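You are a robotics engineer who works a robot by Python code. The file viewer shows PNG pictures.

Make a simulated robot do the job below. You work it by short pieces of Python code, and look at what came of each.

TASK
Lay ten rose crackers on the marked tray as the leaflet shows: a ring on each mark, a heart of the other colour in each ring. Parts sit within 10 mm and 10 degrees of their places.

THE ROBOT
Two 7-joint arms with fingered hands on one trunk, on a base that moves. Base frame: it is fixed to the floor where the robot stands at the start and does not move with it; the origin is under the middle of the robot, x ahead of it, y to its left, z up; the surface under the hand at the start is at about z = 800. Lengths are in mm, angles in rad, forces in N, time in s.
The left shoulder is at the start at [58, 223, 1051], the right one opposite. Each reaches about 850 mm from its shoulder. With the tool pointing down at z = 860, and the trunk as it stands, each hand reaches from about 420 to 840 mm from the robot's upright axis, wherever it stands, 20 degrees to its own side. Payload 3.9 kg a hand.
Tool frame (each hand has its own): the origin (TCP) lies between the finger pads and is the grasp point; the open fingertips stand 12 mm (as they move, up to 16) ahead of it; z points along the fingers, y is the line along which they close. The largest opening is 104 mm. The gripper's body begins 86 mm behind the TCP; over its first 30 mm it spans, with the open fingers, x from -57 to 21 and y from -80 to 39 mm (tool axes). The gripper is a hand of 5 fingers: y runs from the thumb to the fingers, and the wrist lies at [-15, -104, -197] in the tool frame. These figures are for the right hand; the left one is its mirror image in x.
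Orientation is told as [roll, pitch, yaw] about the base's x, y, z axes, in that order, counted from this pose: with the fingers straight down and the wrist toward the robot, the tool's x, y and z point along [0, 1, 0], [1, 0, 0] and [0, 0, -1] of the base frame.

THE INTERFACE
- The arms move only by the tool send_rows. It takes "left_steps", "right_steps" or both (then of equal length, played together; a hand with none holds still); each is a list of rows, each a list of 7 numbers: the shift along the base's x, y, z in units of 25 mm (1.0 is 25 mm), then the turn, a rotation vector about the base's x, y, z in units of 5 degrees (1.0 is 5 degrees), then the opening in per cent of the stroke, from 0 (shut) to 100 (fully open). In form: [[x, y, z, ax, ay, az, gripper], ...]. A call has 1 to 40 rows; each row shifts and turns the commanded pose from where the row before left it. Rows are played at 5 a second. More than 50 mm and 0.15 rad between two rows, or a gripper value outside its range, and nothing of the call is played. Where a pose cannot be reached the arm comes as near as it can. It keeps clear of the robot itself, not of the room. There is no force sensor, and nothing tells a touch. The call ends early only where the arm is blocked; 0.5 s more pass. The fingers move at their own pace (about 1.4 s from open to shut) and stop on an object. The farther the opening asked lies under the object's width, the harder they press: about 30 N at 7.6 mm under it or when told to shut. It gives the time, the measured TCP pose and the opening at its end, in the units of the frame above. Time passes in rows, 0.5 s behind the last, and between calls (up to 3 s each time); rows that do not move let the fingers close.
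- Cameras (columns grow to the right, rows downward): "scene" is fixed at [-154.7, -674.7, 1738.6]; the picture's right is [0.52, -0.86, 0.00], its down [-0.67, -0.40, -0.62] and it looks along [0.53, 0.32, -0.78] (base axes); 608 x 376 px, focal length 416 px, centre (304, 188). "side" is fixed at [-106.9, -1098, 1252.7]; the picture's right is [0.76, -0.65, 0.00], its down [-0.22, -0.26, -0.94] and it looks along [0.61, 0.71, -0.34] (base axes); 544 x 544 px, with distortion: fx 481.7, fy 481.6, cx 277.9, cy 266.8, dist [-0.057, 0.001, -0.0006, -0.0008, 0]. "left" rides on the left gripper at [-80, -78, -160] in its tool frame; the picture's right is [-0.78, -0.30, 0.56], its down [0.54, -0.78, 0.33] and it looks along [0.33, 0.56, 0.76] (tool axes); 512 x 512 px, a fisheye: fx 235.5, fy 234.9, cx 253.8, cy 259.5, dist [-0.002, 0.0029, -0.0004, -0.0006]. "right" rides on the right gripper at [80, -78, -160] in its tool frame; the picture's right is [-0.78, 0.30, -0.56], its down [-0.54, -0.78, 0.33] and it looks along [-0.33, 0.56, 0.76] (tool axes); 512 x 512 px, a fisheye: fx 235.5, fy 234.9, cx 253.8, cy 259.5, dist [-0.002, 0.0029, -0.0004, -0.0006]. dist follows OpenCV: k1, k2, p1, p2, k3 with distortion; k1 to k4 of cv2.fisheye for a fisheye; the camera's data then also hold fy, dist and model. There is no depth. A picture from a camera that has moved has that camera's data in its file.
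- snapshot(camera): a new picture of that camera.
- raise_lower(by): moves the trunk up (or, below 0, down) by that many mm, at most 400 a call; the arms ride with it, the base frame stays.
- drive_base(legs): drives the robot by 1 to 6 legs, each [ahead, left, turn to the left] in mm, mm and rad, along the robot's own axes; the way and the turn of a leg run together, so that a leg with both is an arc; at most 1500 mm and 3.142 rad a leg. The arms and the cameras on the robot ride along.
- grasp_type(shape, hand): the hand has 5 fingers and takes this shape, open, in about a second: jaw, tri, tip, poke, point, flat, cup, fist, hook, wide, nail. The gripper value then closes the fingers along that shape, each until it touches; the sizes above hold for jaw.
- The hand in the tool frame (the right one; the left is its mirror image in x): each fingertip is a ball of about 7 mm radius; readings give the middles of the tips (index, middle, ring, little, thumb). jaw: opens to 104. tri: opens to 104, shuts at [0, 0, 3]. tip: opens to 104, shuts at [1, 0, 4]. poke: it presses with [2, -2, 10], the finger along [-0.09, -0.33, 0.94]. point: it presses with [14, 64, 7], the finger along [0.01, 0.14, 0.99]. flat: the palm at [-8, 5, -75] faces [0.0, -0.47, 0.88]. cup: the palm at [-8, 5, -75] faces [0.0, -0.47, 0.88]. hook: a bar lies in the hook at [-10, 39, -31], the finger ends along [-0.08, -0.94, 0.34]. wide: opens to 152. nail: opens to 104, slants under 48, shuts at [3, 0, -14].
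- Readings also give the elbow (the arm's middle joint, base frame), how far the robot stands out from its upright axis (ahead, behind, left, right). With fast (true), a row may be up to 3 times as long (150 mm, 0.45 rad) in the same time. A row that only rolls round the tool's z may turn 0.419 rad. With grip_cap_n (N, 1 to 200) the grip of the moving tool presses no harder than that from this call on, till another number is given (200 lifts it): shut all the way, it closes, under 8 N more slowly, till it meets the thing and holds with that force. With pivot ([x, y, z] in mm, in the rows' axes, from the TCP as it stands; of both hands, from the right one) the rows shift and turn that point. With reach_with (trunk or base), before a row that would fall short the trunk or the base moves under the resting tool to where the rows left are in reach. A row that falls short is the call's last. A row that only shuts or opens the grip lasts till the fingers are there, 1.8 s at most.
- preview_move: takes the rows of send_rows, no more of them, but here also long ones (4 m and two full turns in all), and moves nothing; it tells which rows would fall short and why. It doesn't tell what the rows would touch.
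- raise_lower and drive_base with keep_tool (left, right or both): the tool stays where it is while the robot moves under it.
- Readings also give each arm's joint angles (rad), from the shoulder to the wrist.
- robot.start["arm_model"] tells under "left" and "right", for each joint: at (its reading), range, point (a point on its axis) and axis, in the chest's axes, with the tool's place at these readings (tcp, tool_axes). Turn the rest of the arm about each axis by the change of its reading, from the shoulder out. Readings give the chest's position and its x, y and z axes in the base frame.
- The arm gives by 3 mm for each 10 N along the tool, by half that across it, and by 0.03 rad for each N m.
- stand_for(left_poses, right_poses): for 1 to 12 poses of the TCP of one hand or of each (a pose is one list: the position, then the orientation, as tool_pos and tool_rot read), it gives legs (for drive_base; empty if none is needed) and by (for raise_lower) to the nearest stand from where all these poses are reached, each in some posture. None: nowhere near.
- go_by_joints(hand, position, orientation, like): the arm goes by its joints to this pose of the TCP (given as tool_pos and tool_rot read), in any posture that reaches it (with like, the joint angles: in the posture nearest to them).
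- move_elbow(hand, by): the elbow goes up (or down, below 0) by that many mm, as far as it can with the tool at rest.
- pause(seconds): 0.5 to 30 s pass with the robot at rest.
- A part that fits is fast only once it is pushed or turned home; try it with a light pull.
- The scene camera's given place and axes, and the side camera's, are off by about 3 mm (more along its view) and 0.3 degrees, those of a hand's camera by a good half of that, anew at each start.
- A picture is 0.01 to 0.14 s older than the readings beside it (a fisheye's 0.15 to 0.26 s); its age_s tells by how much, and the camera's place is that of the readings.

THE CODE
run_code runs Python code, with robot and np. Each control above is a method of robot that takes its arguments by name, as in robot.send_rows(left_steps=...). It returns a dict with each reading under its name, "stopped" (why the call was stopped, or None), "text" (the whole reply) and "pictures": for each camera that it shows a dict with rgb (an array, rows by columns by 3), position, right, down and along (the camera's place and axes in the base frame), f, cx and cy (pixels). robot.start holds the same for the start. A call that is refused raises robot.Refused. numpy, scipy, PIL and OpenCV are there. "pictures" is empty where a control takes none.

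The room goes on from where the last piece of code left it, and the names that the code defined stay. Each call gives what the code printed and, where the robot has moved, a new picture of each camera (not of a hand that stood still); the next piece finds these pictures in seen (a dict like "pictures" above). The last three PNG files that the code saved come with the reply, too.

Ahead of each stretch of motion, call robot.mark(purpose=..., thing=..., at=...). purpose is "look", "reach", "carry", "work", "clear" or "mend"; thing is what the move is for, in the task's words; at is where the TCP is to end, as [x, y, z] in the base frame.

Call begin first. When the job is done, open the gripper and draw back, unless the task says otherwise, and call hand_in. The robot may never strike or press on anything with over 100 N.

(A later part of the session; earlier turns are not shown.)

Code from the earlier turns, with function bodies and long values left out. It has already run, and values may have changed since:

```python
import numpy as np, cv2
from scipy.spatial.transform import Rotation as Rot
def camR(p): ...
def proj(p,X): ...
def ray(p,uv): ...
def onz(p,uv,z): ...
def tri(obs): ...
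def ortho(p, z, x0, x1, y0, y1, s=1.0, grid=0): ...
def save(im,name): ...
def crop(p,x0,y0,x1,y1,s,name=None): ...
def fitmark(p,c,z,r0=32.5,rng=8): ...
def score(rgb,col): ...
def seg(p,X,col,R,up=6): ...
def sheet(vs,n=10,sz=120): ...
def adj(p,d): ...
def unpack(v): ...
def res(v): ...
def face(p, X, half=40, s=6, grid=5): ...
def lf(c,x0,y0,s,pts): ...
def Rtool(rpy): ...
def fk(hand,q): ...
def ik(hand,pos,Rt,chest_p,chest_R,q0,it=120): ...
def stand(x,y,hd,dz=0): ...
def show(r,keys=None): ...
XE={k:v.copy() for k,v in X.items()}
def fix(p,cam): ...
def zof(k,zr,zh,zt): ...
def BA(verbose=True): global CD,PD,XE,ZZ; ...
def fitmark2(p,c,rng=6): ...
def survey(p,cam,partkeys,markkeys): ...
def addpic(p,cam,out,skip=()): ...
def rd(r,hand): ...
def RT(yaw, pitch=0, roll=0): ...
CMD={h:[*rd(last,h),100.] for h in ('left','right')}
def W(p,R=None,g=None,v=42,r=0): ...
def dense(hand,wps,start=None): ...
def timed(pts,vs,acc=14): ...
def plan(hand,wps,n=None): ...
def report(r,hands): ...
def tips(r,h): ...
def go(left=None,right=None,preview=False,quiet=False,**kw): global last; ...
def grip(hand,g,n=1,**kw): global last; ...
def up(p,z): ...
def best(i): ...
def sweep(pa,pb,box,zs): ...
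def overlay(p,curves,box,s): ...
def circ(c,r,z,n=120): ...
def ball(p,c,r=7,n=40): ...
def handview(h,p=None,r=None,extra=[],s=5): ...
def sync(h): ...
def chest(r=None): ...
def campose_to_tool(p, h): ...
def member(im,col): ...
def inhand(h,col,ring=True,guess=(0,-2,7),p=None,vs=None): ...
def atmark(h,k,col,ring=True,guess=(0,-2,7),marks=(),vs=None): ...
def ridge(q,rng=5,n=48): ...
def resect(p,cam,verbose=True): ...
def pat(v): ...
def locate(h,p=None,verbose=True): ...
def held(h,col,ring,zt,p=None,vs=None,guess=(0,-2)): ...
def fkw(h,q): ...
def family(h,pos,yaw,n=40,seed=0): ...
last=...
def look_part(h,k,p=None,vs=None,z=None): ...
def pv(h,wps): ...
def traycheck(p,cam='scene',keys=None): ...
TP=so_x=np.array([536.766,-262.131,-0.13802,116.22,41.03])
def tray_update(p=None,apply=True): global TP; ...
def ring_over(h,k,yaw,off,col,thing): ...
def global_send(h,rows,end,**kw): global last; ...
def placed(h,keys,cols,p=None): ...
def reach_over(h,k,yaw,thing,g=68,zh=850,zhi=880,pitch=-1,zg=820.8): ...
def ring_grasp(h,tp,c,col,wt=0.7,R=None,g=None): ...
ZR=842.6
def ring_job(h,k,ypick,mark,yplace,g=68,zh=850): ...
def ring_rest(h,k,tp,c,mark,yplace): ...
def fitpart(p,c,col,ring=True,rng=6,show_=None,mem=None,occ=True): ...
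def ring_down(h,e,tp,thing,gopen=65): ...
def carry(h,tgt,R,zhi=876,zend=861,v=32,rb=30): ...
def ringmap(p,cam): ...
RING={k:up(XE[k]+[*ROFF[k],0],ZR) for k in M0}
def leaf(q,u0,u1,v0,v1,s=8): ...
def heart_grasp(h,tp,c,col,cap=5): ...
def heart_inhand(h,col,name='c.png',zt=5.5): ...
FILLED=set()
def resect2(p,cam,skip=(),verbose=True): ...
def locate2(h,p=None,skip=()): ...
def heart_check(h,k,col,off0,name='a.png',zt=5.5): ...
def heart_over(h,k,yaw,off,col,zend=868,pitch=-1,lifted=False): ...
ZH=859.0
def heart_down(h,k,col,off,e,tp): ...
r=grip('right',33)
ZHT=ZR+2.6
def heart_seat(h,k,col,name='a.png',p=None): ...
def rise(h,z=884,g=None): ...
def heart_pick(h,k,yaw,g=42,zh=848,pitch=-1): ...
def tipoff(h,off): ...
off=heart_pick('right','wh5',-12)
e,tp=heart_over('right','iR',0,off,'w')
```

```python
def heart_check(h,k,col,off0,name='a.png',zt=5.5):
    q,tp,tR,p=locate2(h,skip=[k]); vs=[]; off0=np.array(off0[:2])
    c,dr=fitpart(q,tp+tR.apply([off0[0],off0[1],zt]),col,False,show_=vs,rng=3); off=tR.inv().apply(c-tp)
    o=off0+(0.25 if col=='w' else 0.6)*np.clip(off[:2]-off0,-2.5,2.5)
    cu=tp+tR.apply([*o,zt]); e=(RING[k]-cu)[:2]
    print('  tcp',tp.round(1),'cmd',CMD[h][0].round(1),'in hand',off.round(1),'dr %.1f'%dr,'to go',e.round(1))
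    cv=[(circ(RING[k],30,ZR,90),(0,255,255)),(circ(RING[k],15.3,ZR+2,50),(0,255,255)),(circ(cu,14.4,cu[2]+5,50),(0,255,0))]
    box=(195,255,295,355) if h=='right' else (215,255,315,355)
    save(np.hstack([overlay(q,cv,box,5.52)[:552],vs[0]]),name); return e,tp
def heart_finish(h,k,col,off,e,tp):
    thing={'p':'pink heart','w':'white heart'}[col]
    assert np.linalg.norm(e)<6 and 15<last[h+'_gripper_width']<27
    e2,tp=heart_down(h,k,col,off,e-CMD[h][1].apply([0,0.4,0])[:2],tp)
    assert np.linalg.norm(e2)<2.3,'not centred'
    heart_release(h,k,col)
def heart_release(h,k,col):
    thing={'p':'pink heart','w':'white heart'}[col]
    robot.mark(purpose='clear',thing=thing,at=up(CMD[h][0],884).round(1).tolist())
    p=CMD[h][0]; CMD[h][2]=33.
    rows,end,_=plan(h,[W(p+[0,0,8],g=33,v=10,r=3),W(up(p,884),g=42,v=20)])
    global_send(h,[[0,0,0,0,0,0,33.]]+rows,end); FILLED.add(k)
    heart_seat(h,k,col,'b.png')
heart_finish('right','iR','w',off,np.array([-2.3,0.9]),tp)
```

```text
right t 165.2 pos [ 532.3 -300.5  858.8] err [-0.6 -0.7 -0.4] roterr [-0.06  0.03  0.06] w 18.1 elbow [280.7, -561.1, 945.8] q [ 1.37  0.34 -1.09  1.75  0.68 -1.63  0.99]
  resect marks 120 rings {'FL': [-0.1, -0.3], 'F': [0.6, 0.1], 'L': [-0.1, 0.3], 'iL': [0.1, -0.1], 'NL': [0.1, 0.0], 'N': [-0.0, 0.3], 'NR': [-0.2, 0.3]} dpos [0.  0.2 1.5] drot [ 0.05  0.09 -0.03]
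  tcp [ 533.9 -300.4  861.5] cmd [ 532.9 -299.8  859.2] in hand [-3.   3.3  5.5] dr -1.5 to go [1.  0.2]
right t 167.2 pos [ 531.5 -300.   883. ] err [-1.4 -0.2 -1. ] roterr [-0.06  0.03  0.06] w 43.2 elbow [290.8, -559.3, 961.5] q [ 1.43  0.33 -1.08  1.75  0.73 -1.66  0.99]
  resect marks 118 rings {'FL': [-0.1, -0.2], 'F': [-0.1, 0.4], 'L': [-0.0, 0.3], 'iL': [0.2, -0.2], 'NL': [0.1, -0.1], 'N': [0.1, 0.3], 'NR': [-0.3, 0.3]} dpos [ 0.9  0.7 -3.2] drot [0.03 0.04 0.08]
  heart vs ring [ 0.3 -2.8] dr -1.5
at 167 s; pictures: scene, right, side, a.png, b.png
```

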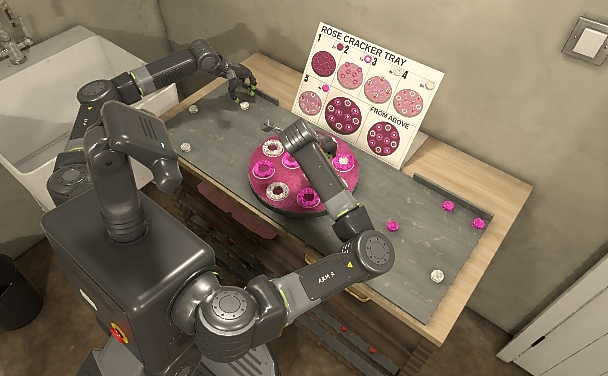

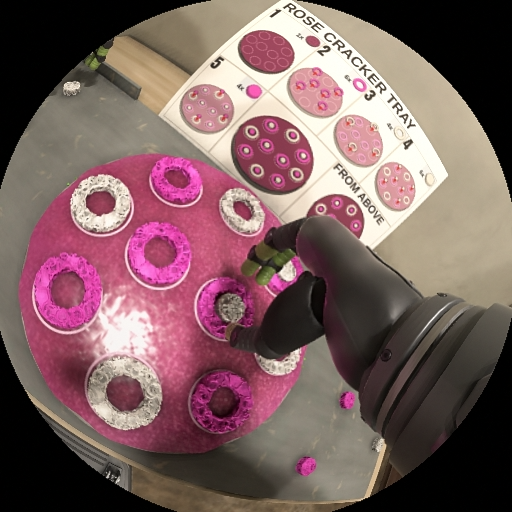

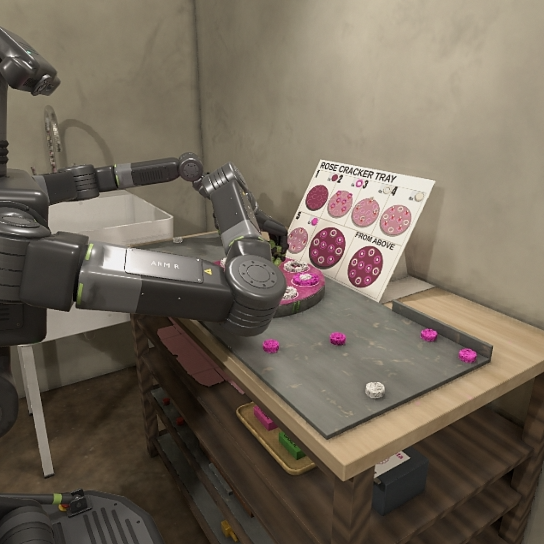

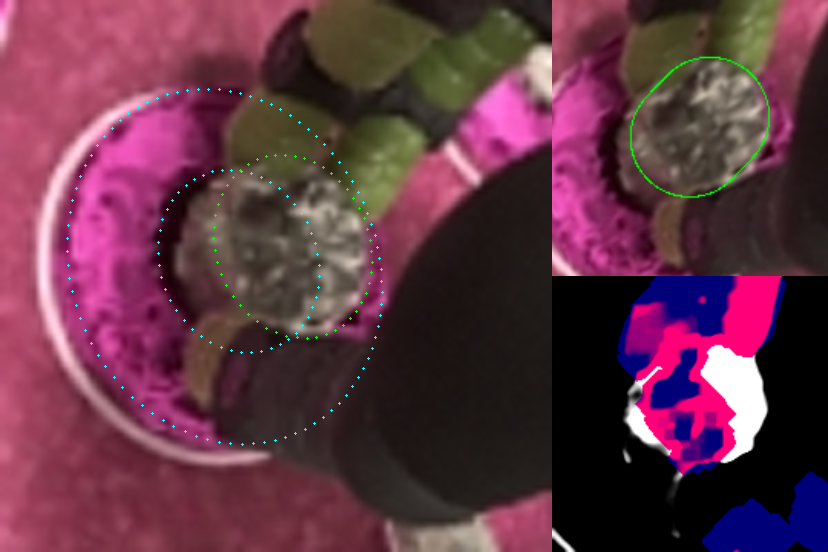

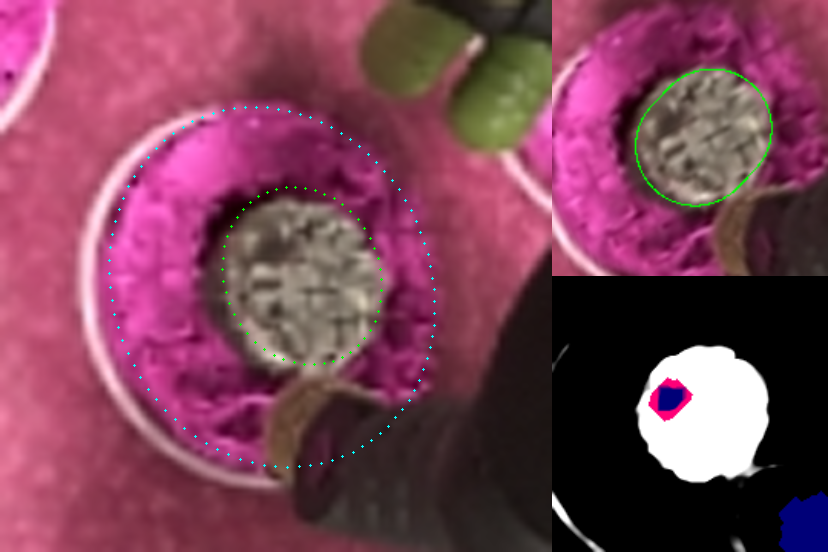

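```python
def chain_ok(h,k,yaw,m,yaw2):
    t=XE[k]; return pv(h,[W(up(t,884),RT(yaw,-1),r=26),W(up(t,821),v=22),W(up(t,882),v=18,r=28),W(up(RING[m],882),RT(yaw2,-1),v=32,r=12),W(up(RING[m],858),v=12),W(up(XE['iR' if h=='right' else 'iL'],884))])
assert chain_ok('right','wh6',-5,'NR',3)
off=heart_pick('right','wh6',-5)
e,tp=heart_over('right','NR',3,off,'w')
heart_finish('right','NR','w',off,e,tp)
```

```text
preview: every row is in reach
  preview: every row is in reach
right t 171.1 pos [ 420.  -711.9  849.7] err [1.4 1.7 1.7] roterr [0.29 0.   0.36] w 43.3 elbow [7.7, -757.8, 1019.2] q [ 0.99  1.44 -0.75  1.81  1.31 -1.02  0.32]
few mark points 0
  tcp [ 418.9 -712.1  850.6] cmd [ 418.6 -713.6  848. ] wh6 [ 421.1 -713.8  816.2] vs map [ 2.5 -0.2  0. ] dr -0.0
right t 172.1 pos [ 420.  -714.2  821.7] err [-0.6  1.1  2.8] roterr [ 0.22 -0.16  0.25] w 43.5 elbow [9.1, -756.7, 1014.8] q [ 0.93  1.43 -0.78  1.8   1.28 -0.94  0.32]
right t 173.2 pos [ 420.4 -714.6  822. ] err [-0.2  0.7  3.1] roterr [0.29 0.   0.25] w 18.3 elbow [7.3, -758.5, 1016.8] q [ 0.94  1.43 -0.78  1.79  1.28 -0.95  0.32]
[[8.7, 16.4, 4.9], [-8.5, 15.3, 3.8], [-25.2, -6.5, -58.9], [-35.6, -7.9, -65.0], [-0.9, -20.3, 3.2]]
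  in hand [0.3 0.8 5. ] dr 0.2
  offset used [ 0.1 -0. ]
  preview: every row is in reach
right t 178.1 pos [ 449.1 -332.6  869. ] err [-0.2 -0.9  1. ] roterr [-0.18  0.25 -0.08] w 11.3 elbow [253.2, -614.3, 942.7] q [ 1.33  0.52 -1.06  2.11  0.76 -1.73  1.07]
[[8.8, 11.3, 4.0], [-8.0, 12.3, 3.8], [-24.6, -7.2, -56.0], [-36.2, -7.9, -61.5], [-0.3, -13.4, 2.3]]
  resect marks 149 rings {'L': [0.2, 0.3], 'iL': [0.0, -0.2], 'iR': [0.6, -0.2], 'NL': [0.2, -0.2], 'N': [-1.0, 1.2]} dpos [1.7 1.  0.2] drot [ 0.12  0.02 -0.04]
  tcp [ 449.6 -331.2  868.7] cmd [ 449.3 -331.7  868. ] in hand [-28.7  40.2   6.1] dr -1.5 to go [-1.   0.1]
Traceback (most recent call last):
  File "code59", line 7, in <module>
    heart_finish('right','NR','w',off,e,tp)
    ~~~~~~~~~~~~^^^^^^^^^^^^^^^^^^^^^^^^^^^
  File "code58", line 13, in heart_finish
    assert np.linalg.norm(e)<6 and 15<last[h+'_gripper_width']<27
           ^^^^^^^^^^^^^^^^^^^^^^^^^^^^^^^^^^^^^^^^^^^^^^^^^^^^^^
AssertionError
at 178 s; pictures: scene, right, side, c.png, a.png
```

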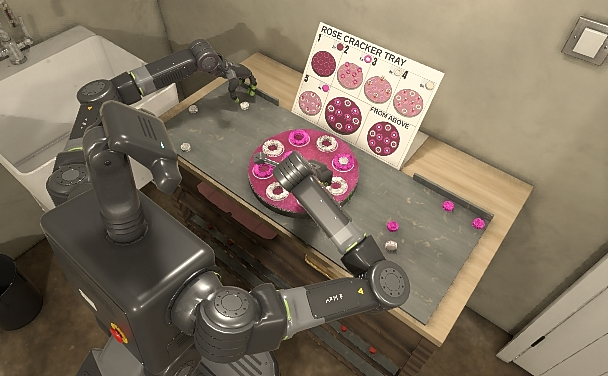

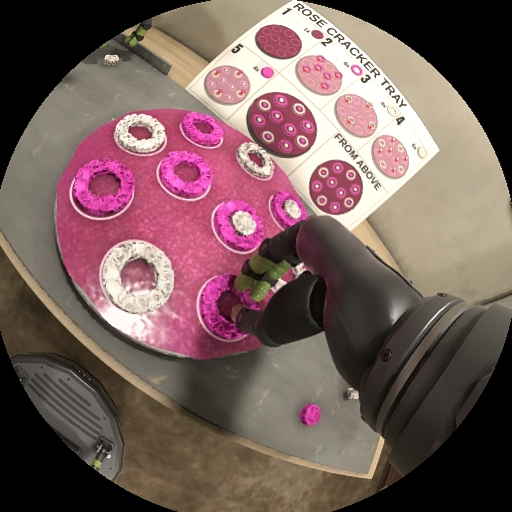

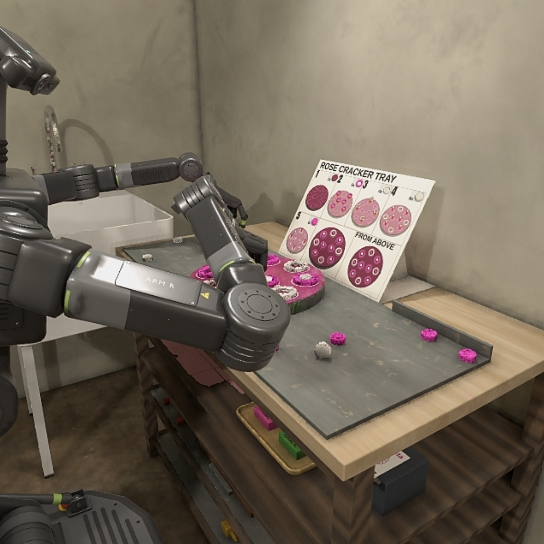

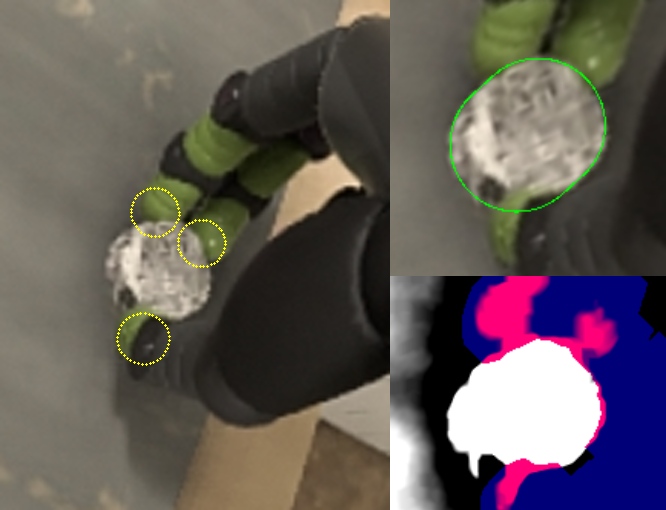

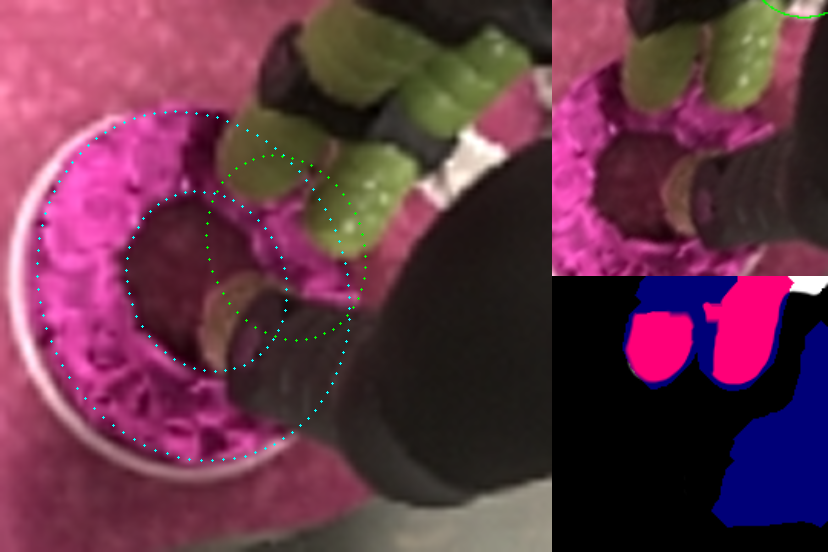

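```python
S6={c:robot.snapshot(camera=c)['pictures'][c] for c in ('scene','side','right')}
Xh,rs_=tri([(fix(S6['scene'],'scene'),[391,245]),(fix(S6['side'],'side'),[322.5,350.5]),(resect2(S6['right'],'right'),[352,394])]); print(Xh,rs_)
save(np.hstack([face(fix(S6[c],c),Xh,25,8) for c in S6]),'a.png')
crop(S6['side'],295,320,365,375,12,'b.png')
```

```text
resect marks 151 rings {'L': [0.1, 0.3], 'iL': [0.0, -0.2], 'iR': [0.6, -0.2], 'NL': [0.2, -0.1], 'N': [-1.0, 1.1]} dpos [1.7 1.  0.2] drot [ 0.12  0.02 -0.04]
[ 434.99802763 -583.40679038  821.2747666 ] [array([-0.5,  0.7]), array([-0.3,  0.3]), array([ 1.3, -1.3])]
at 178 s; pictures: a.png, b.png
```

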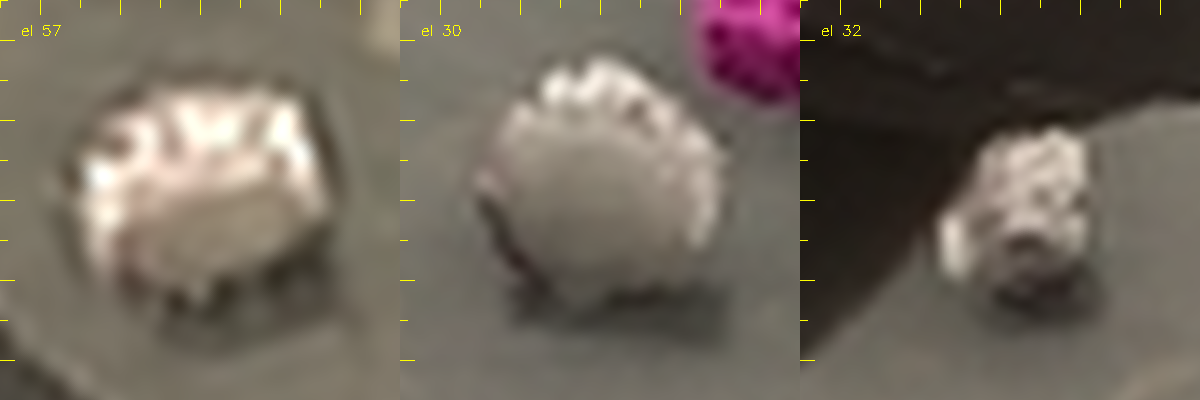

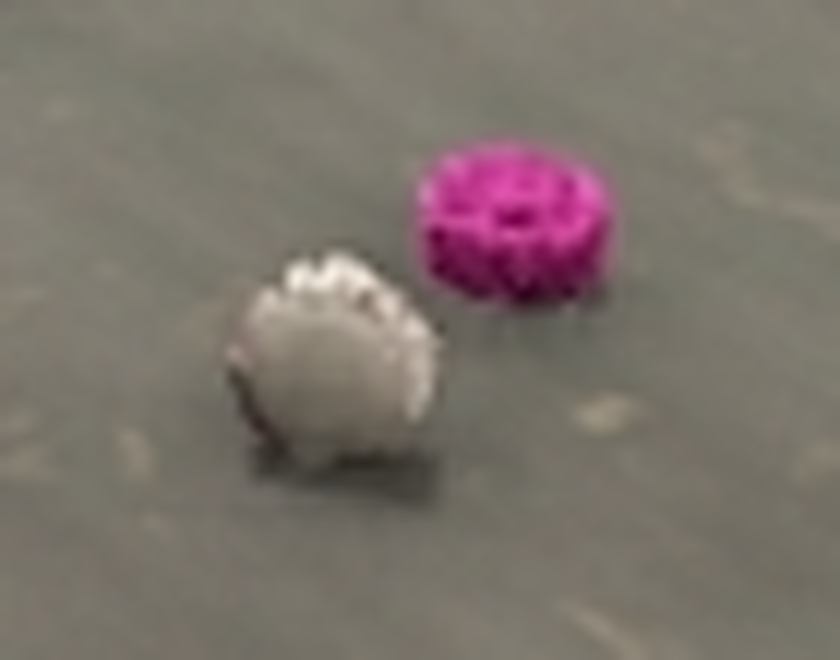

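```python
nv=np.array([np.cos(np.radians(29)),np.sin(np.radians(29)),0])
t=Xh-11*nv; p=CMD['right'][0]
w=[W(up(p,882),g=16,v=16,r=12),W(up(t,882),RT(29,-0.5),45,r=22),W(up(t,858),v=20)]
assert pv('right',w+[W(up(t,820)),W(up(t-20*nv,820)),W(up(t,880)),W(up(RING['NR'],880),RT(5)),W(up(XE['iL'],880))])
robot.mark(purpose='mend',thing='white heart',at=up(t,831).round(1).tolist())
go(right=w); print(last['right_fingertips'])
q,tp,tR,pT=locate2('right')
sc_=robot.snapshot(camera='side')['pictures']['side']
def cyl(c,n,r=12,t=5,m=40):
    u=np.cross(n,[0,0,1.]); a=np.linspace(0,2*np.pi,m,endpoint=False)[:,None]; ring=r*(np.cos(a)*u+np.sin(a)*np.array([0,0,1.]))
    return [(c-t*n+ring,(0,255,255)),(c+t*n+ring,(255,255,0))]
uv=proj(q,Xh).astype(int); a=overlay(q,cyl(Xh,nv),(uv[0]-35,uv[1]-35,uv[0]+35,uv[1]+35),9)
q2=fix(S6['side'],'side'); uv=proj(q2,Xh).astype(int); b=overlay(q2,cyl(Xh,nv),(uv[0]-15,uv[1]-15,uv[0]+15,uv[1]+15),21)
save(np.hstack([a,b]),'a.png'); print(tp)
```

```text
preview: every row is in reach
right t 181.3 pos [ 425.7 -588.9  859.4] err [ 0.3 -0.2  1.4] roterr [ 0.14 -0.01 -0.06] w 46.6 elbow [57.9, -745.8, 992.3] q [ 1.07  1.26 -0.75  1.88  1.52 -1.14 -0.13]
[[8.7, 30.1, 3.4], [-7.9, 30.6, 4.5], [-24.6, -7.2, -56.0], [-36.2, -7.9, -61.5], [0.6, -31.5, 2.7]]
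  resect marks 68 rings {} dpos [-0.9 -0.6 -0.7] drot [0.13 0.15 0.09]
[ 425.38063598 -591.12426259  858.04647989]
at 181 s; pictures: scene, right, side, a.png
```

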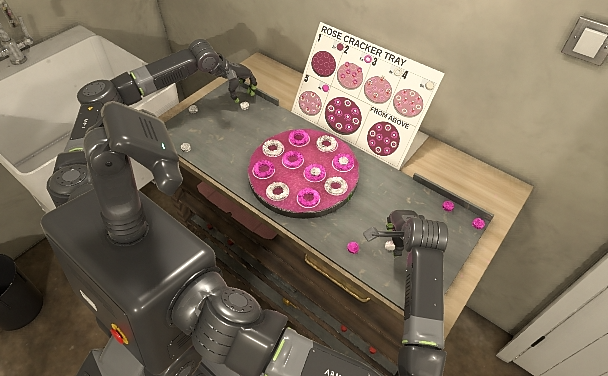

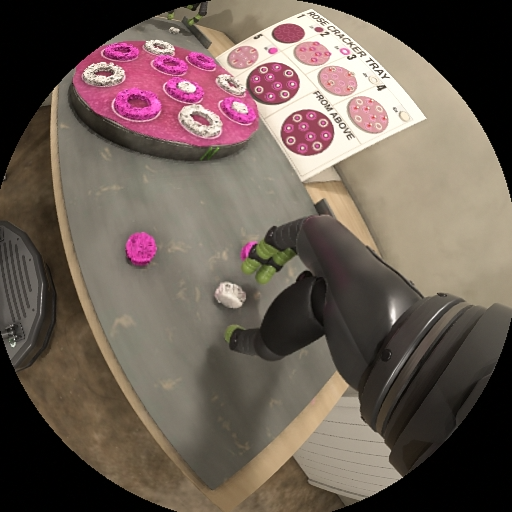

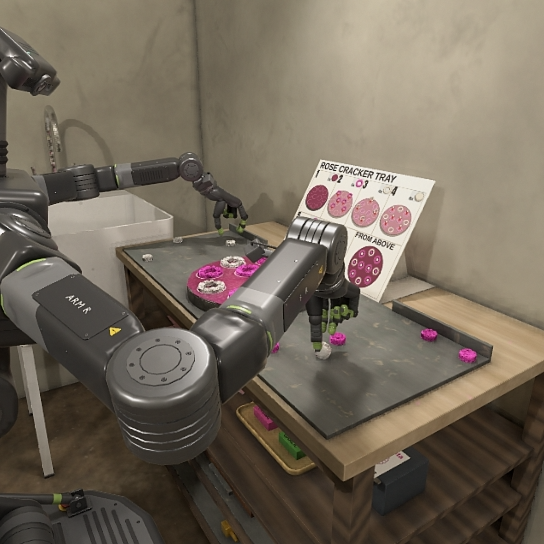

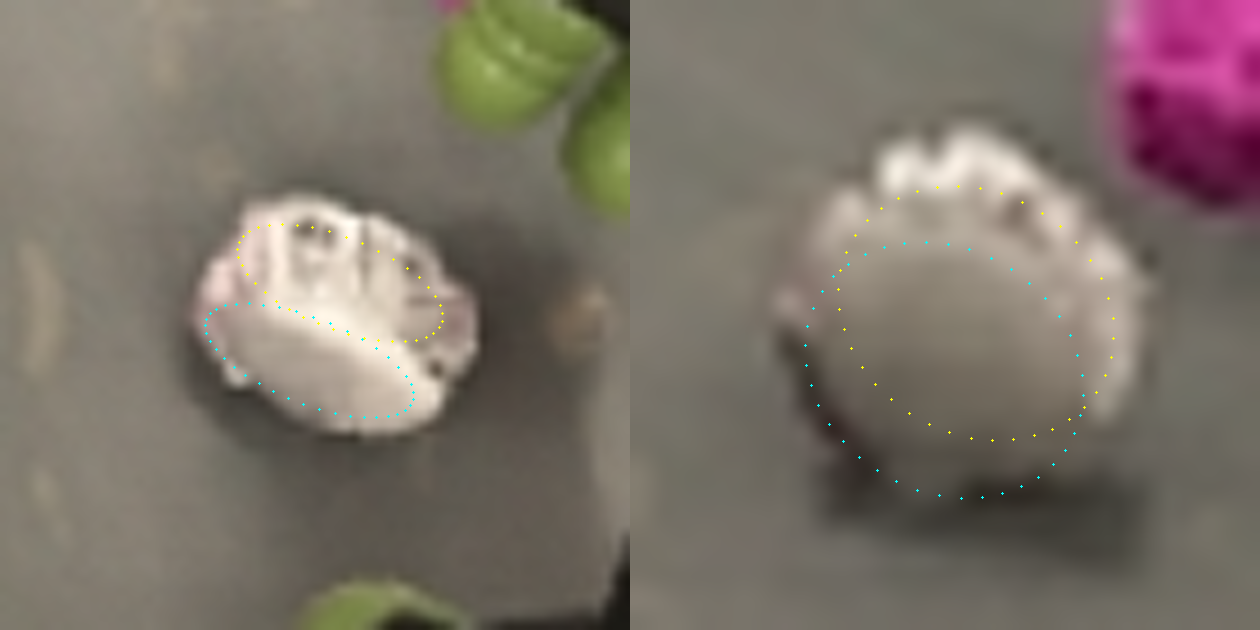

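```python
p=CMD['right'][0]+[0.3,0.8,0]; a=up(p,830.3); b=a-19*nv
robot.mark(purpose='mend',thing='white heart',at=b.round(1).tolist())
go(right=[W(a,v=12,r=3),W(b,v=4)])
q,tp,tR,pT=locate2('right'); vs=[]
c,dr=fitpart(q,up(Xh-17*nv,816.2),'w',False,show_=vs,rng=9); print(c,dr,'in tool',tR.inv().apply(c-tp).round(1))
save(np.hstack([handview('right',pT,s=3)[:510],vs[0][:510]]),'a.png')
crop(robot.snapshot(camera='side')['pictures']['side'],285,320,355,375,12,'b.png')
```

```text
right t 183.3 pos [ 409.1 -597.9  829.5] err [ 0.  -0.7 -0.8] roterr [ 0.14 -0.01 -0.06] w 46.6 elbow [34.4, -749.9, 998.5] q [ 0.97  1.33 -0.76  1.92  1.53 -1.03 -0.16]
  resect marks 52 rings {} dpos [0.2 0.5 0.2] drot [0.11 0.03 0.02]
[ 418.48349383 -593.08973912  816.2       ] -0.8523103658177691 in tool [ 0.   9.9 14.8]
at 183 s; pictures: scene, right, side, a.png, b.png
```

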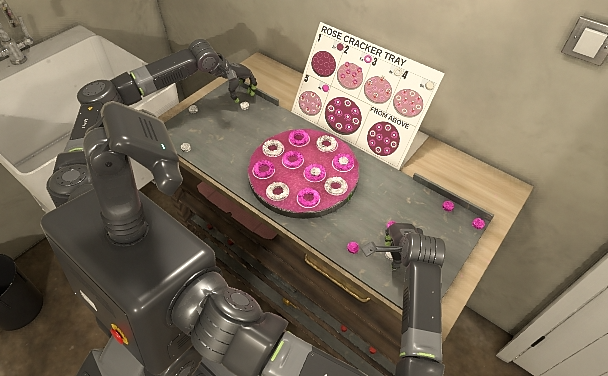

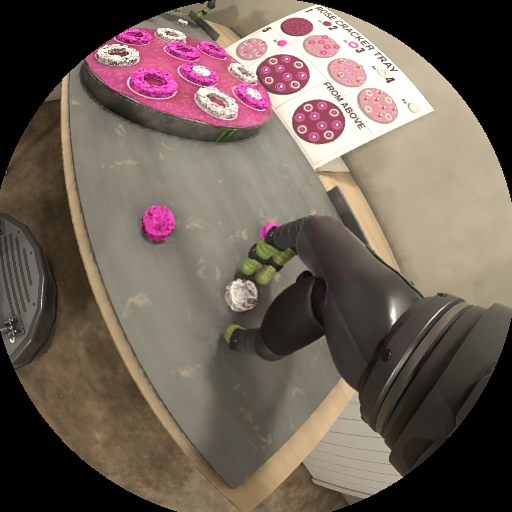

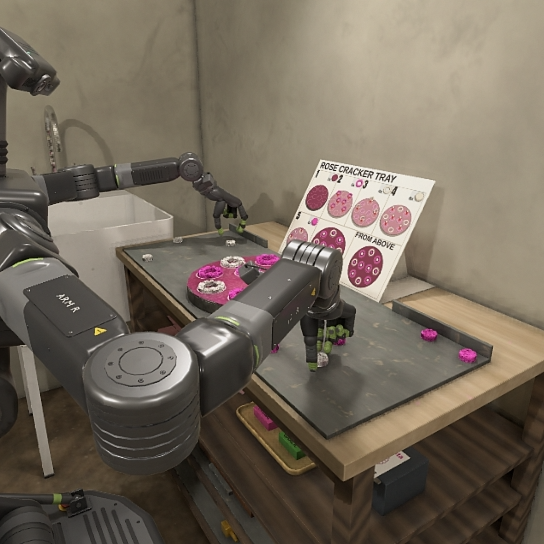

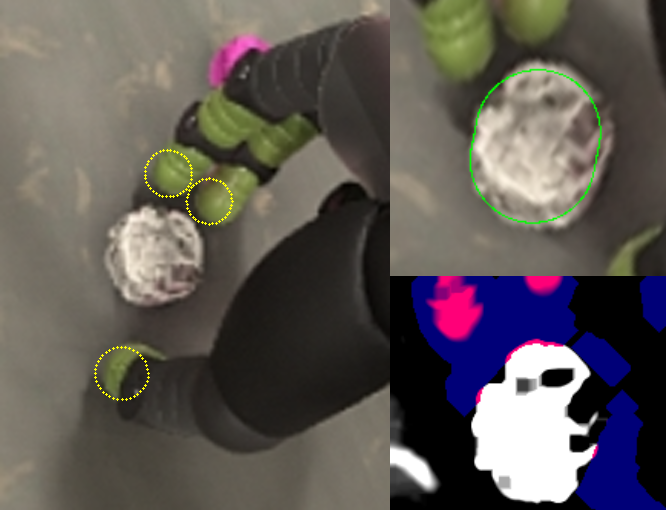

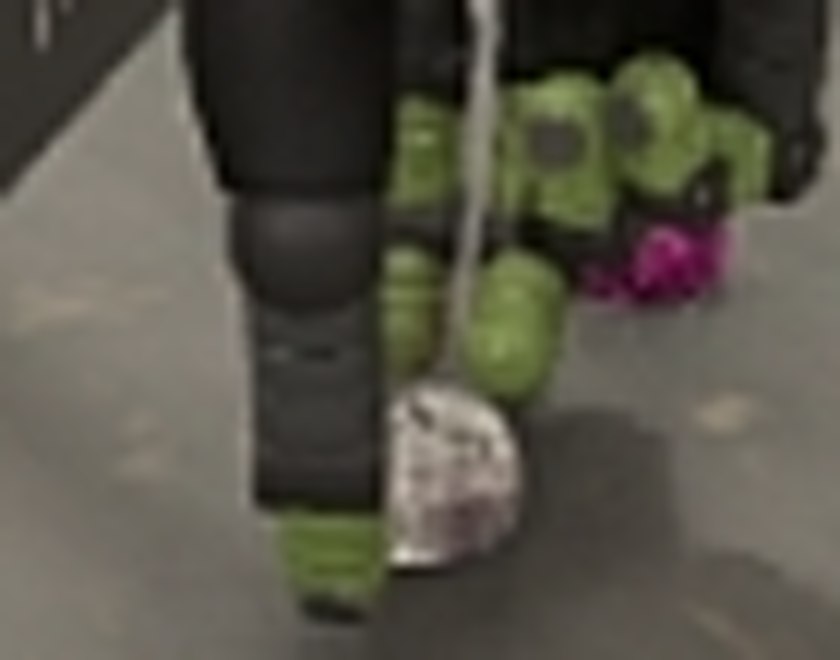

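```python
c=np.array([418.3,-593.8,816.2]); XE['wh6']=c
cur=0.7*tp+0.3*np.array(last['right_tool_pos']); print(tp,cur)
t=CMD['right'][0]+[*(c-cur)[:2],0]; t[2]=817.0
robot.mark(purpose='mend',thing='white heart',at=up(t,820).round(1).tolist())
r=go(right=[W(up(t,828),RT(29,0),42,v=8,r=4),W(t,v=4)])
print(r['right_fingertips'],tips(r,'right')[[0,1,4]].round(1))
q,tp,tR,pT=locate2('right'); print(tp, campose_to_tool(pT,'right')[0])
save(handview('right',pT,s=4),'a.png')
```

```text
[ 409.79495632 -597.93167523  830.94704119] [ 409.58646942 -597.92217266  830.51292884]
right t 184.4 pos [ 417.8 -593.   821.3] err [0.  0.  4.3] roterr [ 0.21 -0.15 -0.07] w 44.0 elbow [44.0, -748.8, 987.3] q [ 0.97  1.28 -0.77  1.89  1.5  -1.04 -0.15]
[[8.8, 27.6, 4.5], [-8.1, 27.4, 3.6], [-24.9, -6.5, -54.8], [-36.7, -7.6, -60.9], [-0.2, -29.9, 3.0]] [[ 437.7 -571.9  816.9]
 [ 445.7 -586.8  817.8]
 [ 391.7 -607.6  818.2]]
  resect marks 56 rings {} dpos [-0.6 -0.2  0.4] drot [0.03 0.04 0.02]
[ 417.57464412 -593.39413342  820.48352528] [ 418.3199543  -593.15929086  820.13121584]
at 184 s; pictures: scene, right, side, a.png
```

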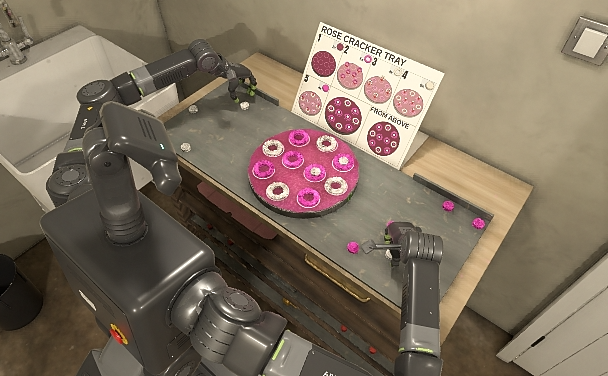

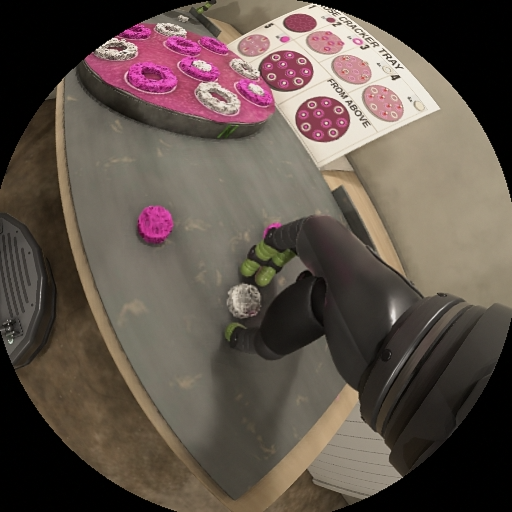

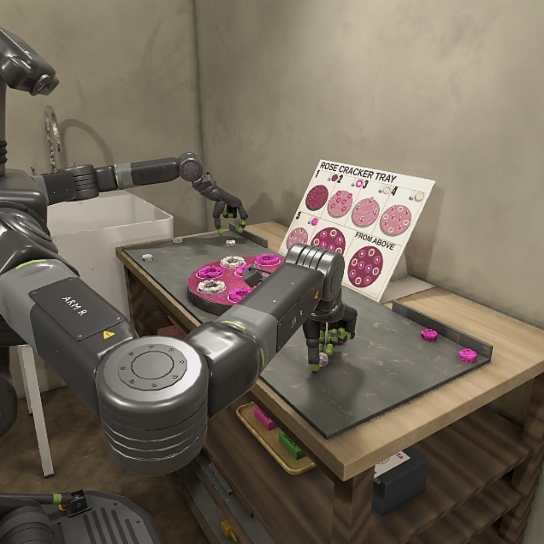

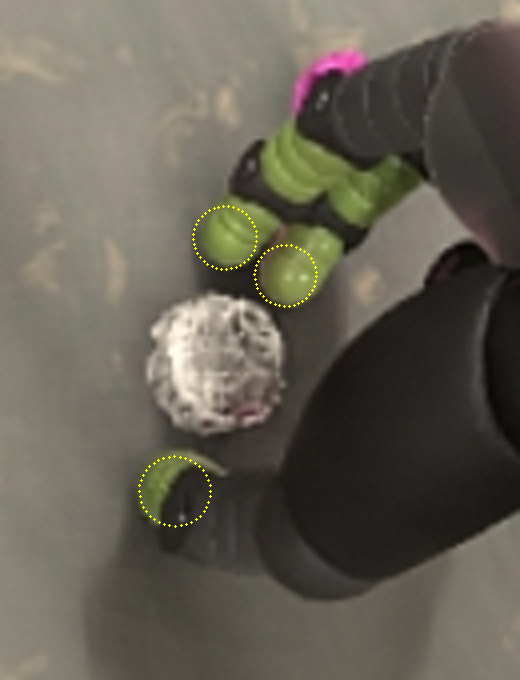

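```python
p=CMD['right'][0]; dz=820.2-p[2]
global_send('right',[[0,0,dz/25,0,0,0,42.],[0,0,0,0,0,0,0.]],[p+[0,0,dz],CMD['right'][1],0.],grip_cap_n=3)
print(last['right_fingertips'])
off,pp=heart_inhand('right','w','a.png')
assert 15<last['right_gripper_width']<30
robot.mark(purpose='carry',thing='white heart',at=up(RING['NR'],859).round(1).tolist())
p=CMD['right'][0]
go(right=[W(p+[0,0,3],v=2),W(p+[0,0,20],v=8)]); print(last['right_fingertips'])
off,pp=heart_inhand('right','w','c.png')
crop(robot.snapshot(camera='side')['pictures']['side'],285,315,355,375,12,'b.png')
```

```text
right t 185.3 pos [ 417.2 -593.8  820.7] err [-0.6 -0.8  0.5] roterr [ 0.05  0.03 -0.07] w 31.9 elbow [44.2, -745.5, 987.0] q [ 0.97  1.29 -0.77  1.89  1.5  -1.05 -0.15]
[[9.2, 21.5, 4.4], [-7.5, 22.4, 3.6], [-24.9, -6.5, -54.8], [-36.7, -7.6, -60.9], [0.2, -23.9, 3.2]]
  in hand [3.5 4.  5.5] dr -1.5
Traceback (most recent call last):
  File "code64", line 6, in <module>
    assert 15<last['right_gripper_width']<30
           ^^^^^^^^^^^^^^^^^^^^^^^^^^^^^^^^^
AssertionError
at 185 s; pictures: scene, right, side, a.png
```

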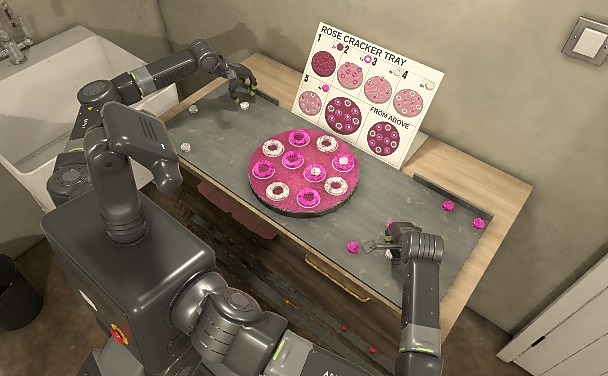

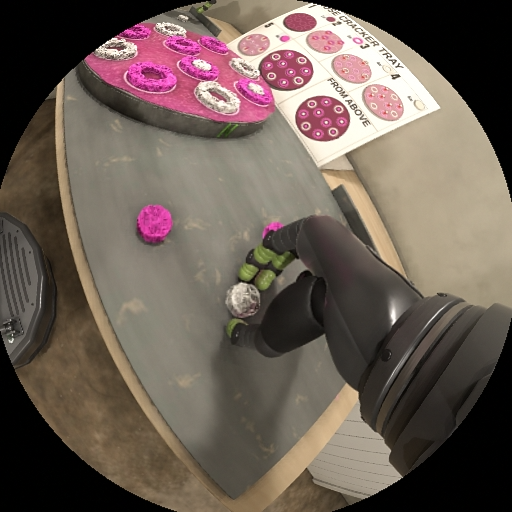

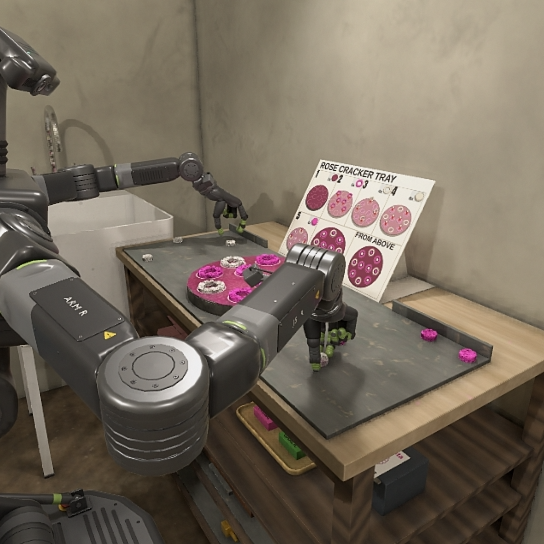

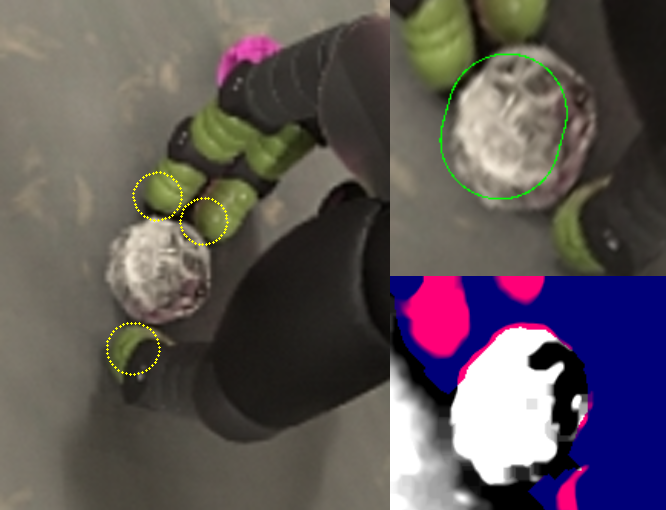

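```python
r=grip('right',0,n=5); print(r['right_fingertips'])
off,pp=heart_inhand('right','w','a.png')
assert 15<last['right_gripper_width']<25
robot.mark(purpose='carry',thing='white heart',at=up(RING['NR'],859).round(1).tolist())
p=CMD['right'][0]
go(right=[W(p+[0,0,3],v=2),W(p+[0,0,20],v=8)]); print(last['right_fingertips'])
off,pp=heart_inhand('right','w','c.png')
crop(robot.snapshot(camera='side')['pictures']['side'],285,315,355,375,12,'b.png')
```

```text
right t 186.7 pos [ 417.2 -593.6  820.9] err [-0.6 -0.6  0.7] roterr [ 0.15  0.08 -0.07] w 21.2 elbow [44.2, -745.5, 987.0] q [ 0.97  1.28 -0.77  1.89  1.5  -1.05 -0.15]
[[8.6, 15.6, 3.7], [-9.0, 16.0, 3.9], [-24.7, -7.3, -59.8], [-35.5, -6.5, -67.0], [0.3, -22.2, 2.8]]
  in hand [20.3 -2.6  5.6] dr -1.5
right t 187.9 pos [ 417.3 -592.2  838.4] err [-0.5  0.8 -1.8] roterr [ 0.11 -0.07 -0.07] w 21.2 elbow [48.4, -747.8, 989.5] q [ 1.01  1.28 -0.75  1.9   1.51 -1.1  -0.14]
[[9.1, 16.1, 4.0], [-9.0, 16.0, 3.9], [-24.9, -5.8, -61.0], [-35.5, -6.5, -67.0], [0.3, -22.2, 2.8]]
  in hand [3.6 1.4 5.5] dr -1.5
at 188 s; pictures: scene, right, side, a.png, c.png, b.png
```

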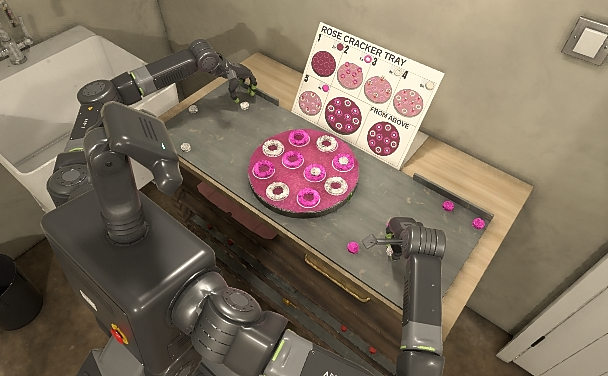

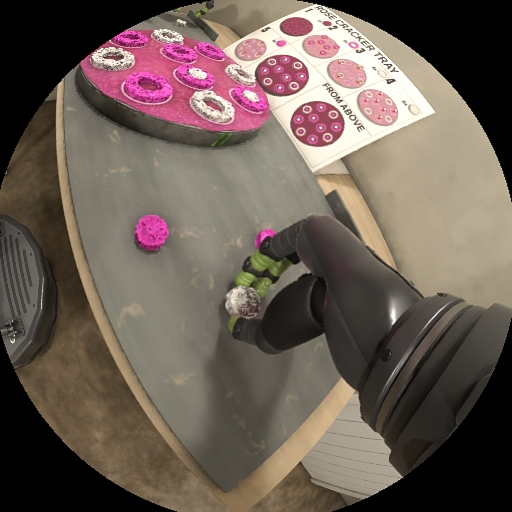

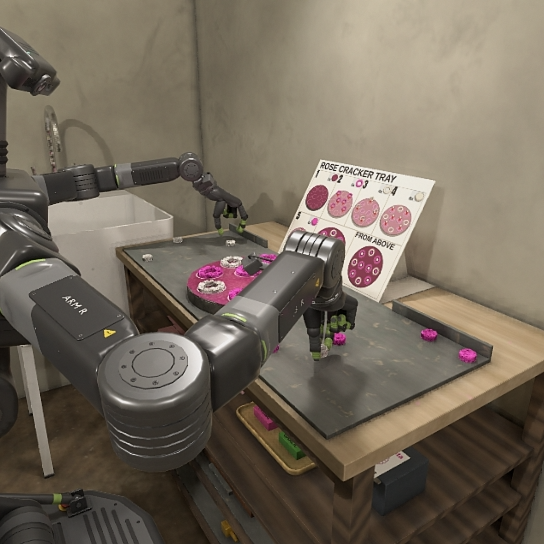

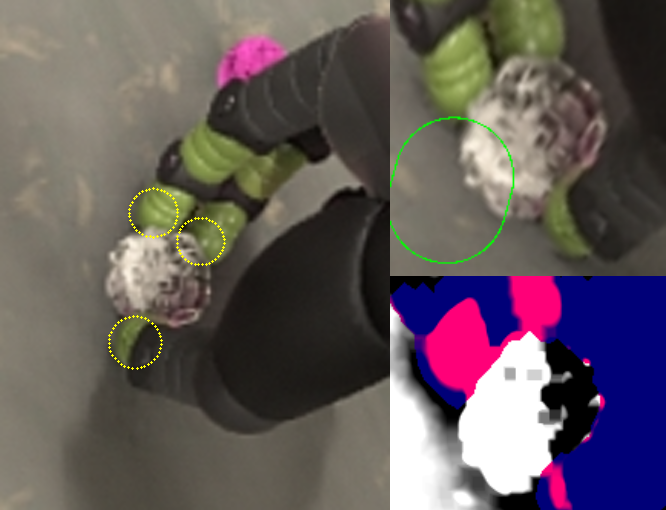

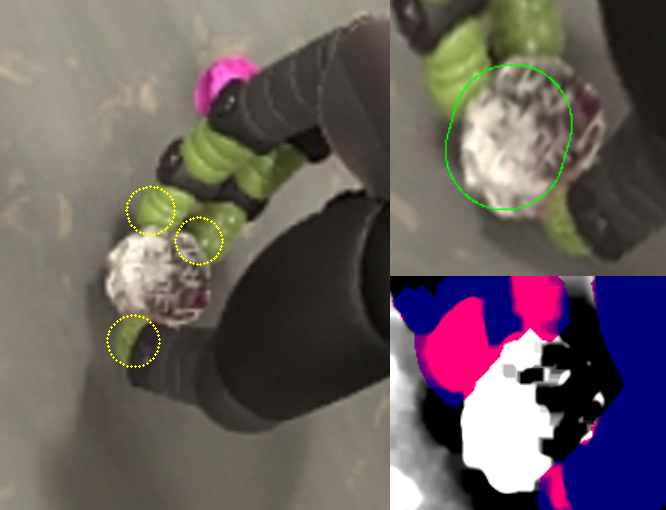

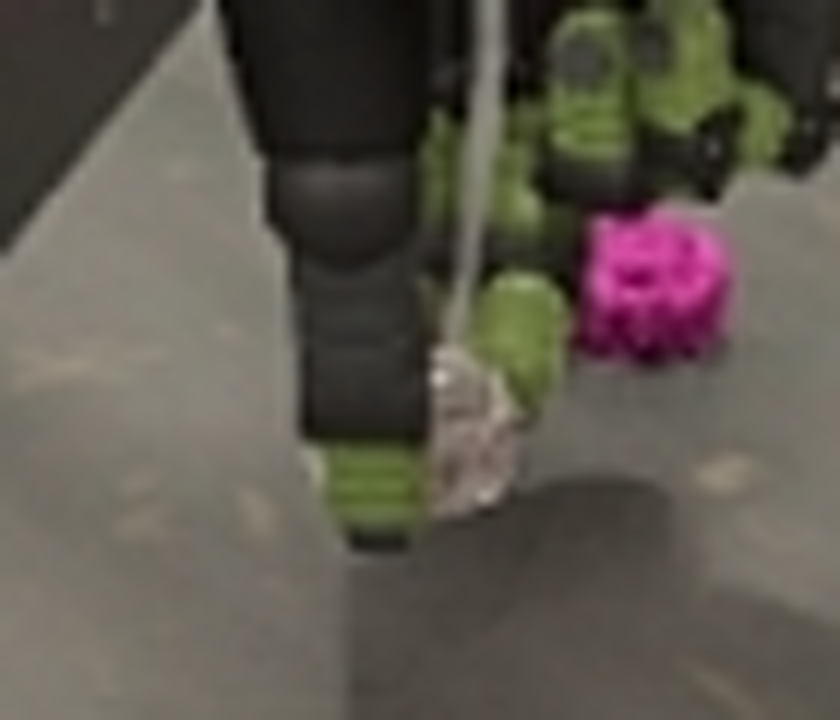

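```python
def tipoff(h,off=None):
    T=np.array(last[h+'_fingertips']); yf=T[:2,1].mean()-16.9; yt=T[4,1]+21.0
    o=np.array([0.5*T[:2,0].mean(),0.6*yf+0.4*yt]); print('  offset used',o.round(1),'span %.1f'%(T[:2,1].mean()-T[4,1])); return o
def heart_over(h,k,yaw,off,col,zend=868,pitch=0,lifted=False,v=26):
    R=RT(yaw,pitch); t=RING[k]-R.apply([off[0],off[1],0]); p=CMD[h][0]; zhi=877
    # where the straight way comes within 215 mm of the tray's middle
    ss=np.linspace(0,1,200); P_=p[None,:2]+ss[:,None]*(t-p)[None,:2]; s0=ss[np.argmax(np.linalg.norm(P_-TP[:2],axis=1)<215)]
    Rm=Rot.from_rotvec(s0*(R*CMD[h][1].inv()).as_rotvec())*CMD[h][1]
    w=([] if lifted else [W(p+[0,0,3],v=2.5),W(up(p,846),v=10,r=8)])+[W(up(p+s0*(t-p),zhi),Rm,v=v,r=20),W(up(t,zhi),R,v=v,r=9),W(up(t,zend),v=9)]
    if not pv(h,w+[W(up(t,858))]): raise RuntimeError('not in reach')
    robot.mark(purpose='carry',thing={'p':'pink heart','w':'white heart'}[col],at=up(t,859).round(1).tolist())
    r=go(**{h:w}); print(r[h+'_fingertips'])
    return heart_check(h,k,col,tipoff(h))
def heart_check(h,k,col,off0,name='a.png',zt=5.5):
    q,tp,tR,p=locate2(h,skip=[k]); vs=[]; off0=np.array(off0[:2])
    c,dr=fitpart(q,tp+tR.apply([off0[0],off0[1],zt]),col,False,show_=vs,rng=3); off=tR.inv().apply(c-tp)
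    o=off0+(0.0 if col=='w' else 0.5)*np.clip(off[:2]-off0,-2.5,2.5)
    cu=tp+tR.apply([*o,zt]); e=(RING[k]-cu)[:2]
    print('  tcp',tp.round(1),'cmd',CMD[h][0].round(1),'in hand',off.round(1),'dr %.1f'%dr,'to go',e.round(1))
    cv=[(circ(RING[k],30,ZR,90),(0,255,255)),(circ(RING[k],15.3,ZR+2,50),(0,255,255)),(circ(cu,14.4,cu[2]+5,50),(0,255,0))]
    box=(195,255,295,355) if h=='right' else (215,255,315,355)
    save(np.hstack([overlay(q,cv,box,5.52)[:552],vs[0]]),name); return e,tp
off=tipoff('right')
e,tp=heart_over('right','NR',10,off,'w',lifted=True)
off=tipoff('right')
heart_finish('right','NR','w',off,e,tp)
```

```text
offset used [ 0. -1.] span 38.2
  preview: every row is in reach
right t 191.4 pos [ 451.2 -331.7  868.8] err [ 0.9 -0.3  0.8] roterr [ 0.04 -0.23  0.49] w 21.1 elbow [245.7, -624.0, 940.4] q [ 1.31  0.55 -1.02  2.09  0.83 -1.65  0.92]
[[9.1, 16.1, 4.0], [-8.1, 16.2, 4.5], [-24.9, -5.8, -61.0], [-36.1, -6.8, -67.1], [0.3, -22.2, 2.8]]
  offset used [ 0.2 -0.9] span 38.3
  resect marks 135 rings {'L': [0.1, 0.3], 'iL': [0.1, -0.2], 'NL': [0.3, -0.0], 'N': [-0.9, 0.9]} dpos [-0.9  0.8  0.2] drot [ 0.08  0.06 -0.03]
  tcp [ 451.9 -330.3  868.7] cmd [ 450.3 -331.4  868. ] in hand [-1.1 -1.4  5.5] dr -0.6 to go [-1.7 -1.3]
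  offset used [ 0.2 -0.9] span 38.3
right t 192.3 pos [ 448.1 -332.5  859.2] err [-0.1  0.3  0.9] roterr [ 0.04 -0.23  0.37] w 21.1 elbow [241.0, -625.2, 937.4] q [ 1.3   0.56 -1.04  2.11  0.81 -1.63  0.94]
  resect marks 136 rings {'iL': [0.1, -0.2], 'iR': [0.8, -0.1], 'NL': [0.3, 0.1], 'N': [-0.9, 0.8]} dpos [0.2 0.2 1.2] drot [0.09 0.03 0.04]
  tcp [ 448.5 -333.2  859.9] cmd [ 448.2 -332.8  858.3] in hand [-0.8 -0.7  5.5] dr -1.0 to go [1.8 1.5]
Traceback (most recent call last):
  File "code66", line 27, in <module>
    heart_finish('right','NR','w',off,e,tp)
    ~~~~~~~~~~~~^^^^^^^^^^^^^^^^^^^^^^^^^^^
  File "code58", line 15, in heart_finish
    assert np.linalg.norm(e2)<2.3,'not centred'
           ^^^^^^^^^^^^^^^^^^^^^^
AssertionError: not centred
at 192 s; pictures: scene, right, side, a.png
```

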